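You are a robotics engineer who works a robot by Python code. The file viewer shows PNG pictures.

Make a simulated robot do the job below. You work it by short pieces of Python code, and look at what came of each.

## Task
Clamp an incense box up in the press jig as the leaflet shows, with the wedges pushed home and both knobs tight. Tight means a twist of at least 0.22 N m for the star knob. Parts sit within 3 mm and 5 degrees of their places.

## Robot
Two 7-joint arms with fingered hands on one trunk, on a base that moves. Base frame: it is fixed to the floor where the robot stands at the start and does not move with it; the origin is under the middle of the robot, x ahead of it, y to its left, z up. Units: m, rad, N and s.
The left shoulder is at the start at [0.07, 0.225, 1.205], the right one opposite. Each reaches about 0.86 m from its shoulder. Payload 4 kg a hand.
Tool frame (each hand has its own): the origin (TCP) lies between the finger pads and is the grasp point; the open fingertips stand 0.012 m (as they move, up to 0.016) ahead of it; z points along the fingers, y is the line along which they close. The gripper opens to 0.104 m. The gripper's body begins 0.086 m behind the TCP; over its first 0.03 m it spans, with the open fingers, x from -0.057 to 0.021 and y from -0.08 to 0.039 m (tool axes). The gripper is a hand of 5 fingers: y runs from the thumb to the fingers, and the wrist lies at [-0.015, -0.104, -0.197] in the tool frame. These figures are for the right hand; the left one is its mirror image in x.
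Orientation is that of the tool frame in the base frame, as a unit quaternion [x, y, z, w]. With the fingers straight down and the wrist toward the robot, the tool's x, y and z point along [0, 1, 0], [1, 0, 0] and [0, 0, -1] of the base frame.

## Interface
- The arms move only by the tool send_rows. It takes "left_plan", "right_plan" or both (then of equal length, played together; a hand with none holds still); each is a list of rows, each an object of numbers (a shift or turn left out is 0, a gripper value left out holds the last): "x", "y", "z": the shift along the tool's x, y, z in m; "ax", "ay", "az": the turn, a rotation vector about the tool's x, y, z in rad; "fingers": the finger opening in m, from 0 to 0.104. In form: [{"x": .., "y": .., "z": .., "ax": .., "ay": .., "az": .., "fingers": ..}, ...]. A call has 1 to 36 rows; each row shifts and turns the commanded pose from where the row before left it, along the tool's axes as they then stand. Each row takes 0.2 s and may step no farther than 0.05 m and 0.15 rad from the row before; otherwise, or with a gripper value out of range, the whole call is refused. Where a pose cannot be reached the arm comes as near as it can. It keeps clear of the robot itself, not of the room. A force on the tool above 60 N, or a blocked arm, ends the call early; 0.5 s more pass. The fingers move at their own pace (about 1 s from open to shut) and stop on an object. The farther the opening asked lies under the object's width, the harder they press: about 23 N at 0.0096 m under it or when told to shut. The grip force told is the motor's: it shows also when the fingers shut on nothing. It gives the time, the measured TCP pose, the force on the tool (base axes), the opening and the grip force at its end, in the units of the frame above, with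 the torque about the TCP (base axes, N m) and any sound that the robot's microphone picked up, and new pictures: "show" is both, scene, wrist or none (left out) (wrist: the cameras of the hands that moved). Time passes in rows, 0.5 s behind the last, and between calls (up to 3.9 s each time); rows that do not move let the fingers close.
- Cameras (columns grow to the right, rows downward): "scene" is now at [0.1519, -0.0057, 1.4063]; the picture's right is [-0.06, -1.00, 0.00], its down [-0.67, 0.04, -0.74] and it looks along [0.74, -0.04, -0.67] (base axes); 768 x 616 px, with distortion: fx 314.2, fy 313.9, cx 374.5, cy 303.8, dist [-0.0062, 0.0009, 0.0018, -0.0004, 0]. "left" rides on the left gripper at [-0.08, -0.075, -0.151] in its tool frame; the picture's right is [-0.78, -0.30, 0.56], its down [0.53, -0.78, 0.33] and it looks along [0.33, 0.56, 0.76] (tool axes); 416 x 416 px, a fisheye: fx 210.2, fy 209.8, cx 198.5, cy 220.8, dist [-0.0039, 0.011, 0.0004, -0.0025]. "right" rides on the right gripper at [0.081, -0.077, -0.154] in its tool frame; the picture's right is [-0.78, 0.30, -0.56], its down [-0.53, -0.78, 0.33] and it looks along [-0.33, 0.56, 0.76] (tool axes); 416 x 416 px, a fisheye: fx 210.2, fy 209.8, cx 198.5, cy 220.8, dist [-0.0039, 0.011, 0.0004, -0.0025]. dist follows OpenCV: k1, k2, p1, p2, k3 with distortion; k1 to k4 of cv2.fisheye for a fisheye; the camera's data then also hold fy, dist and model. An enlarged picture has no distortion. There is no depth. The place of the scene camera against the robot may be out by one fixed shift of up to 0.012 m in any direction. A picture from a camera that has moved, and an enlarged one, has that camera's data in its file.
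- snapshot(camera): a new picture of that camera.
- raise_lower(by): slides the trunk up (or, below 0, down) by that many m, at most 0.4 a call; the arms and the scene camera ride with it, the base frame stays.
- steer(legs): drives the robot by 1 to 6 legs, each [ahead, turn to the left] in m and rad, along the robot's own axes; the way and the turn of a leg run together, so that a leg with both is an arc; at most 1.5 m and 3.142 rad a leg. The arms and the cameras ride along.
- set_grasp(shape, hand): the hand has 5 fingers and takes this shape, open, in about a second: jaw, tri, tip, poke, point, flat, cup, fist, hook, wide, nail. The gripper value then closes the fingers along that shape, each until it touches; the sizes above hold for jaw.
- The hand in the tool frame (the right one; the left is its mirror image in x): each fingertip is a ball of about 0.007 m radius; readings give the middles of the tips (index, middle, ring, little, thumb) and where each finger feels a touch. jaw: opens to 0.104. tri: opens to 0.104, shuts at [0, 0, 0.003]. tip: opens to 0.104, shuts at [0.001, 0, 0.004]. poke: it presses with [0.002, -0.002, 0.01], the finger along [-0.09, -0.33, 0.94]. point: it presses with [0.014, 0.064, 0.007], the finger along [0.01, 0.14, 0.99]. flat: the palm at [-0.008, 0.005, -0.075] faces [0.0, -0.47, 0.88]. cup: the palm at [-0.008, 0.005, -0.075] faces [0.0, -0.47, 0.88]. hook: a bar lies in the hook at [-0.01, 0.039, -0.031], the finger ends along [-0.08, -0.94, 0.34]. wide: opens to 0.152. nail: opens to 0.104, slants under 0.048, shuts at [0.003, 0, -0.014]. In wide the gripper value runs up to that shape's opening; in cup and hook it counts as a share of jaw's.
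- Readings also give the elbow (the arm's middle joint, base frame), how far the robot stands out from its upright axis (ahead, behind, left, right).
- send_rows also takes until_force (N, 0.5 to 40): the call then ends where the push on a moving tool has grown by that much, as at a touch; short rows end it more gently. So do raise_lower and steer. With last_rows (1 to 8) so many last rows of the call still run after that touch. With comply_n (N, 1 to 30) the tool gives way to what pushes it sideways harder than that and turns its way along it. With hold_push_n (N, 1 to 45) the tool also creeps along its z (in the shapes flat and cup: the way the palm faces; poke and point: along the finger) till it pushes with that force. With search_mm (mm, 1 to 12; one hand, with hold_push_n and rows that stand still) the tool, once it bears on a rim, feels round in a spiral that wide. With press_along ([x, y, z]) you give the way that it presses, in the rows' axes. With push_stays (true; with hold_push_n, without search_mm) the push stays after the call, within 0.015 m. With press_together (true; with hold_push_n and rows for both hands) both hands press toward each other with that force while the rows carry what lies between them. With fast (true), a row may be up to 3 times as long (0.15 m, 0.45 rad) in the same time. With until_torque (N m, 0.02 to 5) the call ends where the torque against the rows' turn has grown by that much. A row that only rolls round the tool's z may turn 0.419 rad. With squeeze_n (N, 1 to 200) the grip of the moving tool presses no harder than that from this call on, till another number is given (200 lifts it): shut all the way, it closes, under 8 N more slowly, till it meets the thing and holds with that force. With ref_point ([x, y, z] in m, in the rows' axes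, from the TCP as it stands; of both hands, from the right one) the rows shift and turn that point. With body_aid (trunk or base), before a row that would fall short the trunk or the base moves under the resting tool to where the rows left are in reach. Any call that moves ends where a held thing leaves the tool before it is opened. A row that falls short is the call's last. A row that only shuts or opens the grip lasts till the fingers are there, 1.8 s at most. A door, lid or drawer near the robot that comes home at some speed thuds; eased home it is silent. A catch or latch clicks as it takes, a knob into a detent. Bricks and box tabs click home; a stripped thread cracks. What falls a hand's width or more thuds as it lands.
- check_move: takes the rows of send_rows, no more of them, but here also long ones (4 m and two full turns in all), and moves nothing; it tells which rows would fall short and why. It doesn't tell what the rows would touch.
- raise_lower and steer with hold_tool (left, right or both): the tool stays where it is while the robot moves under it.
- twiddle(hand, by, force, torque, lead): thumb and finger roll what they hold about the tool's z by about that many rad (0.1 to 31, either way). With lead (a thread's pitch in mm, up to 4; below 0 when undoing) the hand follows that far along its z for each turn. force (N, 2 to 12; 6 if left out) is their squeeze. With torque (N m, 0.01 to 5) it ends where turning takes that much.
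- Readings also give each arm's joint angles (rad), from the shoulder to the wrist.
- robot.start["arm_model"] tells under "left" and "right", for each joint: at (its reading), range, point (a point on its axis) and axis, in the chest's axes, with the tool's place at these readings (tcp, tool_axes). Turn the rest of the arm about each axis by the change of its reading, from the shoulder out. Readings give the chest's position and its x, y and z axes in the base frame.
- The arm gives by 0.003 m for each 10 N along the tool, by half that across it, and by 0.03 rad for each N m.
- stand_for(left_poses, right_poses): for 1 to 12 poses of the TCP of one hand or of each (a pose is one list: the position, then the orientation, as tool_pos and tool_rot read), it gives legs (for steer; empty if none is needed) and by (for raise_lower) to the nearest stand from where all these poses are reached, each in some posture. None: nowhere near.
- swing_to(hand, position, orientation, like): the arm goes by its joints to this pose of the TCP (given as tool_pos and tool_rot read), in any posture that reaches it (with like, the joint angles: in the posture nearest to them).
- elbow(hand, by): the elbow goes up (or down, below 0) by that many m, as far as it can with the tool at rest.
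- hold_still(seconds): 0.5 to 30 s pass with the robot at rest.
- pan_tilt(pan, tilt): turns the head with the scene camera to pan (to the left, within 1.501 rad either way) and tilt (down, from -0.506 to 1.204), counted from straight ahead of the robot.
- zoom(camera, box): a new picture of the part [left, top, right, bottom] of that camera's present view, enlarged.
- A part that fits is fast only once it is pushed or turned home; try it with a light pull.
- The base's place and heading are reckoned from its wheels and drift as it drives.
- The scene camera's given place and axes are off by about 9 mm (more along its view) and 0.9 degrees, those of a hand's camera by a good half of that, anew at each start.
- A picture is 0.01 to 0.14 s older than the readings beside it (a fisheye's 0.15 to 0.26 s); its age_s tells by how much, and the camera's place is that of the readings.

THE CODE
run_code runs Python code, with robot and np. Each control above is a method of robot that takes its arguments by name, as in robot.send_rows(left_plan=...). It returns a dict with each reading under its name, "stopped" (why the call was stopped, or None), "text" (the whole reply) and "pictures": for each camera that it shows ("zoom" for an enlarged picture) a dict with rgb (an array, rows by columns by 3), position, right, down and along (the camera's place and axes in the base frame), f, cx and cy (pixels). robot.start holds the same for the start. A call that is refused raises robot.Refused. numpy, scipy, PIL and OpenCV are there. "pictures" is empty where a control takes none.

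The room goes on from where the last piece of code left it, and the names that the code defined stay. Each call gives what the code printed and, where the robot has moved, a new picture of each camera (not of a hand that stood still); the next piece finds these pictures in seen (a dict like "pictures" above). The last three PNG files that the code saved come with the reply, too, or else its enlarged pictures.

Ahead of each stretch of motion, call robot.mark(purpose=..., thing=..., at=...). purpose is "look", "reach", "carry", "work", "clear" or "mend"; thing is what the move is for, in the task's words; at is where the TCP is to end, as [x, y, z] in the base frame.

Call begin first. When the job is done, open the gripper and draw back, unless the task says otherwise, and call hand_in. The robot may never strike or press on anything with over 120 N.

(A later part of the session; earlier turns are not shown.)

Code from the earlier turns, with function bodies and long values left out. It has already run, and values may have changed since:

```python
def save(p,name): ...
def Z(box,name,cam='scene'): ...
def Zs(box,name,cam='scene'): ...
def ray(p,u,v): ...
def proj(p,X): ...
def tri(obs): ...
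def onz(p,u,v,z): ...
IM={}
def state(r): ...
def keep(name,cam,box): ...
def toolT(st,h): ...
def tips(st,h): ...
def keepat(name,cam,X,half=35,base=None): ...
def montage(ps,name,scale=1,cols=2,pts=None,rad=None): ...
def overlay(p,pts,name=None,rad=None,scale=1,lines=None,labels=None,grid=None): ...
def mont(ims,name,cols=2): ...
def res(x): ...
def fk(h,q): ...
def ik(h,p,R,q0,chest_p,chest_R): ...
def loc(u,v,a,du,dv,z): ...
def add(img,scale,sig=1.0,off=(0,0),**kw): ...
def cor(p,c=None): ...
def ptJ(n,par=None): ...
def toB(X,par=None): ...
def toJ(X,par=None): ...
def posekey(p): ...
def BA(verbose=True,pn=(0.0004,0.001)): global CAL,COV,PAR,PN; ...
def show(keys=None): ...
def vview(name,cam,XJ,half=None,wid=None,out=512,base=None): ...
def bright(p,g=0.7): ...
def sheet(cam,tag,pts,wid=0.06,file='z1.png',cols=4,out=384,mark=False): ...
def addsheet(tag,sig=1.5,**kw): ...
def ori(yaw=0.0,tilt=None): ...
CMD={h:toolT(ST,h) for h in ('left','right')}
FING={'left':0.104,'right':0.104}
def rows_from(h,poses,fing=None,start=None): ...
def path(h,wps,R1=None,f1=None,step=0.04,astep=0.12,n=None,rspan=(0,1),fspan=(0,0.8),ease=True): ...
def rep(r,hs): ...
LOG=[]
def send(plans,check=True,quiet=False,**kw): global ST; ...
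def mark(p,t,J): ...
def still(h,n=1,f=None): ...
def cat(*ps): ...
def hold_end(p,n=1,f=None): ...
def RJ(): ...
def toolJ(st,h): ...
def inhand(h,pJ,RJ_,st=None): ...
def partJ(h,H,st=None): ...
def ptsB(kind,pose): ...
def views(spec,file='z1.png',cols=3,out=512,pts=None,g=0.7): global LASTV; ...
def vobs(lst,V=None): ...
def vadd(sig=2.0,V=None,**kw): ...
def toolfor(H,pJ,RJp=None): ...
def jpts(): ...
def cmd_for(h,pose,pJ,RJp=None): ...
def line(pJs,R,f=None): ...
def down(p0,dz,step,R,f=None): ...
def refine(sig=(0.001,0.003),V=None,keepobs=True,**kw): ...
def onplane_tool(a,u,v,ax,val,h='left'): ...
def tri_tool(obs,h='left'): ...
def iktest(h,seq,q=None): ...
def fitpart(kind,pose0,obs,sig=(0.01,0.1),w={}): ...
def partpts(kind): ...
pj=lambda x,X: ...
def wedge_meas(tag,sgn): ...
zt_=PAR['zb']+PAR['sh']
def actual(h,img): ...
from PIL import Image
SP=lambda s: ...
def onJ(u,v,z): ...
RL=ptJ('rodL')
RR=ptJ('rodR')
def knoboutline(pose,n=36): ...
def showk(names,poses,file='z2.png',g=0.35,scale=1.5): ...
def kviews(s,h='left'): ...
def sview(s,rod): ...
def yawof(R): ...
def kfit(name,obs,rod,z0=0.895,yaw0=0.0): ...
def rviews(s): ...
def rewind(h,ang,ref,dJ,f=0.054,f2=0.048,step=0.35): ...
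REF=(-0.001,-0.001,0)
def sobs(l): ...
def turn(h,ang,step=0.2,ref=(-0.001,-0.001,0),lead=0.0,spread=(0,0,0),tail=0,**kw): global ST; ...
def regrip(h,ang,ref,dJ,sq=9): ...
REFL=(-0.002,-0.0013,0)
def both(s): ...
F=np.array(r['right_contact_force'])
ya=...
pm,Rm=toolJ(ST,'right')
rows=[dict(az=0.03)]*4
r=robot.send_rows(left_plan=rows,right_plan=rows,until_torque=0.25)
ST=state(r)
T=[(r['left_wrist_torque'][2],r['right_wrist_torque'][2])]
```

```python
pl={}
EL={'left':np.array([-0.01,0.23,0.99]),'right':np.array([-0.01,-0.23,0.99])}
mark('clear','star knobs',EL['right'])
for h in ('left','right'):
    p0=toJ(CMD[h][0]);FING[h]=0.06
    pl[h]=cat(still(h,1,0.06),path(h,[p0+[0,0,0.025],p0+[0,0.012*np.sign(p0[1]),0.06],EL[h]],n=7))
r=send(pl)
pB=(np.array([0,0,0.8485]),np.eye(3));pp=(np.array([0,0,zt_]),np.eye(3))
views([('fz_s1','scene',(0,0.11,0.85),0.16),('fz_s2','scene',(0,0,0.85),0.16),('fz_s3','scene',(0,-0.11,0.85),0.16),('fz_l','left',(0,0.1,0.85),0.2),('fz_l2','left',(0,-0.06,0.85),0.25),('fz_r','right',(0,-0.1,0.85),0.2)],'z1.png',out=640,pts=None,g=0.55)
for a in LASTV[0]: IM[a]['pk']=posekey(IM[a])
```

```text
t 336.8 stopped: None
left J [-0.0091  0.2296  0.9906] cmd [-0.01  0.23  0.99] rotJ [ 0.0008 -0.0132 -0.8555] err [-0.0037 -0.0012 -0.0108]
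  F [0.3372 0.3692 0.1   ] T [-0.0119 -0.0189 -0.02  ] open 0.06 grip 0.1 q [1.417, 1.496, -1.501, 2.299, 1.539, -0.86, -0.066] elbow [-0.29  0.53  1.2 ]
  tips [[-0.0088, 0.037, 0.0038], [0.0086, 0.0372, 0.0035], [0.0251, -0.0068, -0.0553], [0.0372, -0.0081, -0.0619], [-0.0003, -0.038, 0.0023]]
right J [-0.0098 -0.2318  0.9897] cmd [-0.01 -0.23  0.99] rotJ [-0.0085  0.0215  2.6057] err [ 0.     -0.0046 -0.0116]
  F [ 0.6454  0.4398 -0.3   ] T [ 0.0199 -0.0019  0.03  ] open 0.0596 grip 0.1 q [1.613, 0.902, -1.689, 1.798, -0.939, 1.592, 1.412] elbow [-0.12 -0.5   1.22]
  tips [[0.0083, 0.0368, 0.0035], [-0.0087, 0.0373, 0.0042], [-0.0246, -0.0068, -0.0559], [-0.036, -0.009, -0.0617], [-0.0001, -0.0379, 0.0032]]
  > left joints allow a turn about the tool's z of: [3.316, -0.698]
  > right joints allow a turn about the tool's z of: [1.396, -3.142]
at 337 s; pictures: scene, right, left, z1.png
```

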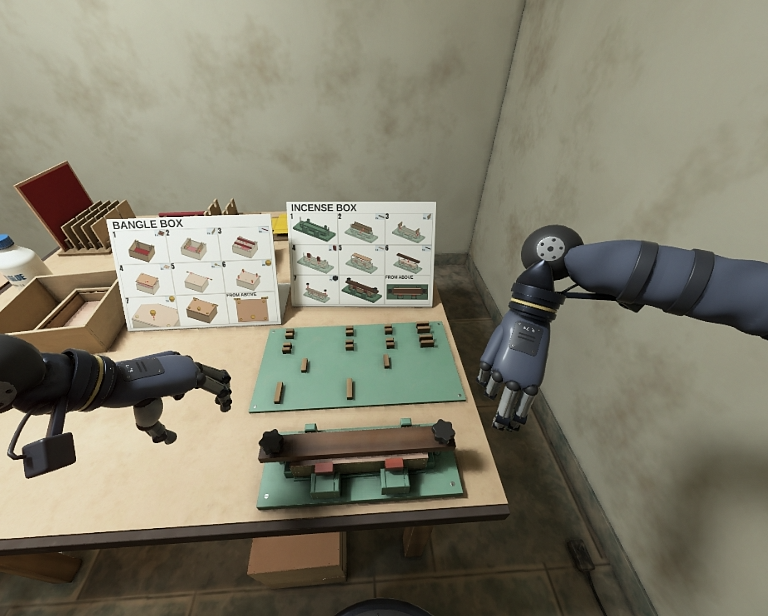

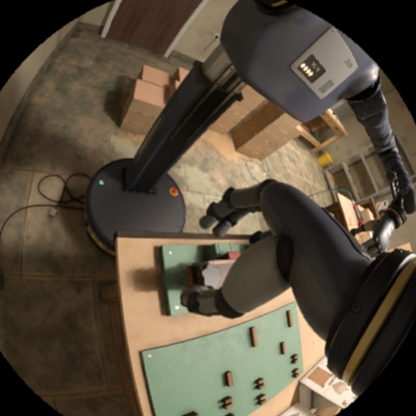

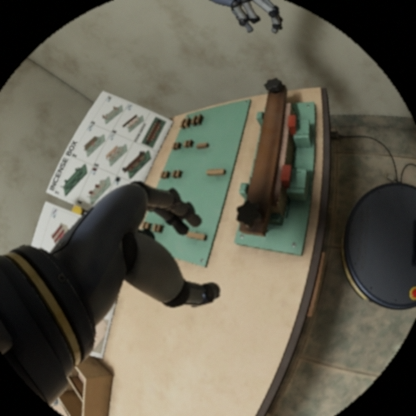

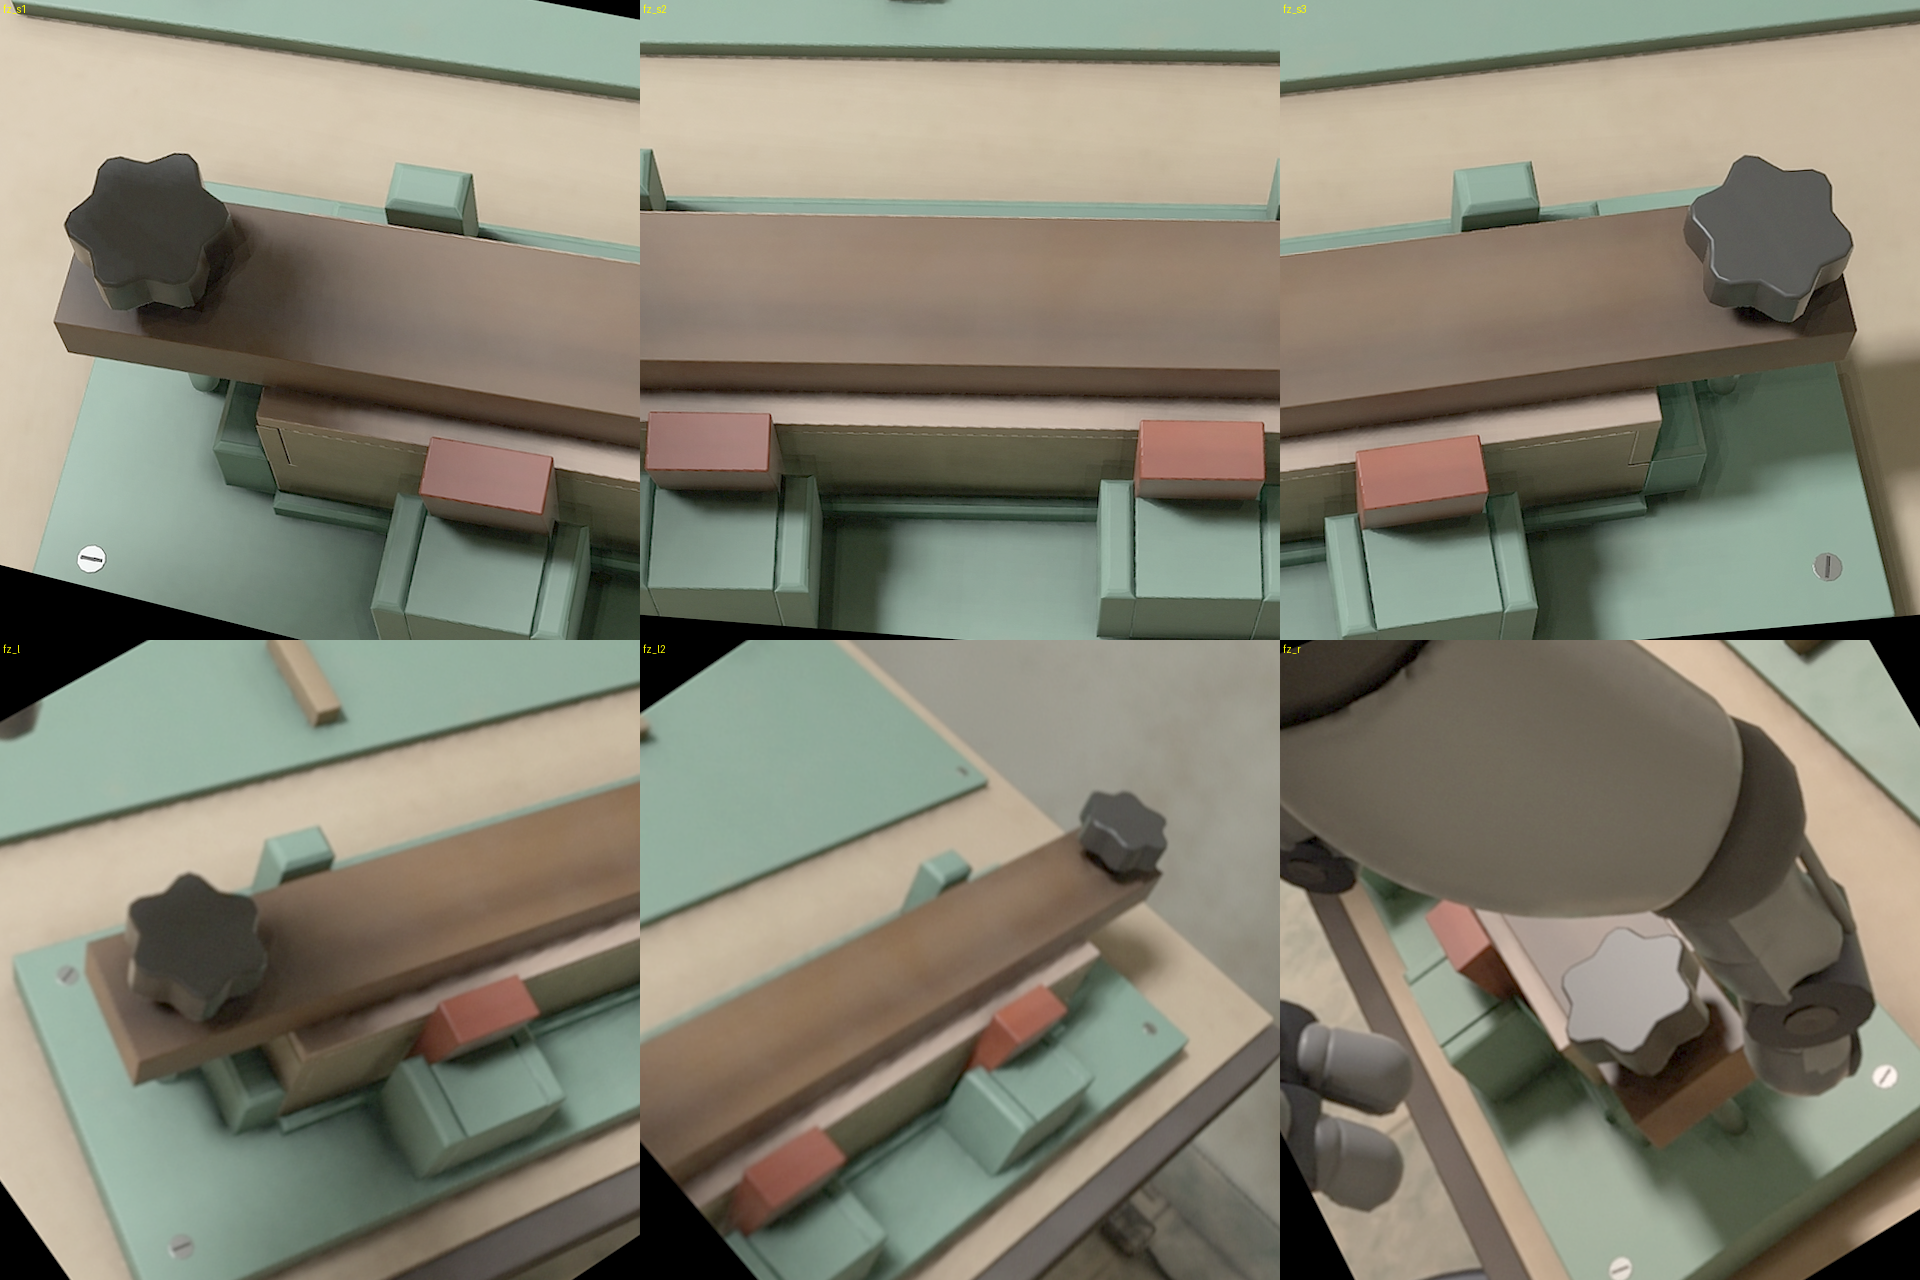

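```python
FITCAM='left'
refine(keepobs=False,scFL=(91,558),scFR=(1827,567),scFL_=(181,1246),scBL=(67,974),scFR_=(1150,1028))
def triJ(l):
    o=vobs([('x',u,v) for u,v in l]);A=np.zeros((3,3));b=np.zeros(3)
    for a,n,u,v in o:
        c=cor(IM[a]);d=np.array(c['along'])+np.array(c['right'])*(u-c['cx'])/c['f']+np.array(c['down'])*(v-c['cy'])/c['f'];d/=np.linalg.norm(d)
        M=np.eye(3)-np.outer(d,d);A+=M;b+=M@c['position']
    return toJ(np.linalg.solve(A,b)).round(4)
print('left wedge front top corners',triJ([(420,494),(459,1044)]),triJ([(545,514),(539,1012)]))
print('right wedge front top corners',triJ([(1364,509),(1019,1044)]),triJ([(1488,492),(1065,1011)]))
print('plate FL',triJ([(257,420),(300,1056)]),'FR',triJ([(1661,420),(1100,951)]))
print('bar FL',triJ([(54,321),(135,1059)]),'FR',triJ([(1857,328),(1163,874)]))
import re
for l in LOG:
    for s in l[3].split('\n'):
        if re.search('sound|crack|thud|click|heard',s): print(l[2]['time'],s)
z=robot.zoom(camera='scene',box=[240,385,490,530])['pictures']['zoom'];Image.fromarray(z['rgb']).save('z2.png')
```

```text
cam scene [-0.0002 -0.0001  0.0002 -0.0007  0.0006  0.0016] res [-0.2  0.2  0.1 -0.2]
cam left [-0.0005  0.0012  0.0003  0.0007  0.0017  0.0012] res [-0.4  0.  -0.2  0.3  0.3 -0.3]
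left wedge front top corners [-0.0433  0.0748  0.8533] [-0.043   0.0445  0.8539]
right wedge front top corners [-0.0434 -0.0448  0.8537] [-0.043  -0.0747  0.8535]
plate FL [-0.0276  0.1202  0.8451] FR [-0.0287 -0.1204  0.8493]
bar FL [-0.0192  0.1714  0.8654] FR [-0.0188 -0.1698  0.8653]
at 337 s; pictures: z2.png
```

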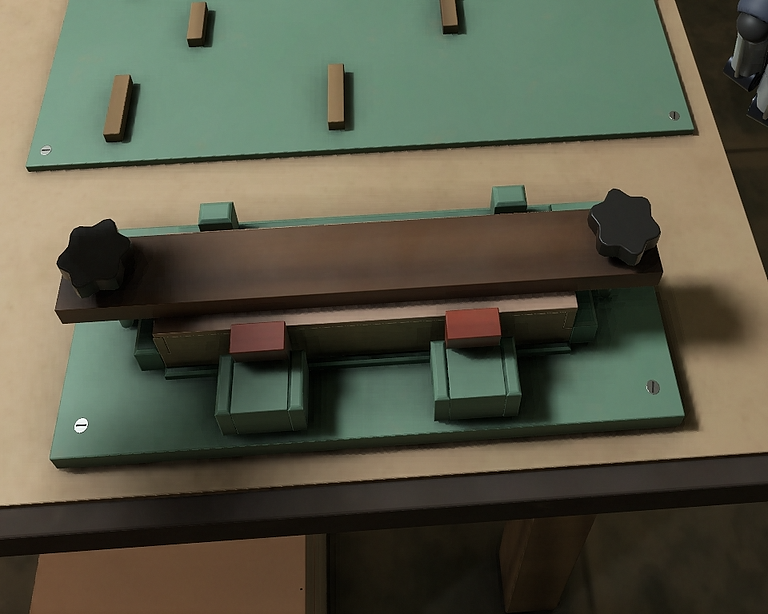

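Request:
hand_in()

```text
Handed in.
```

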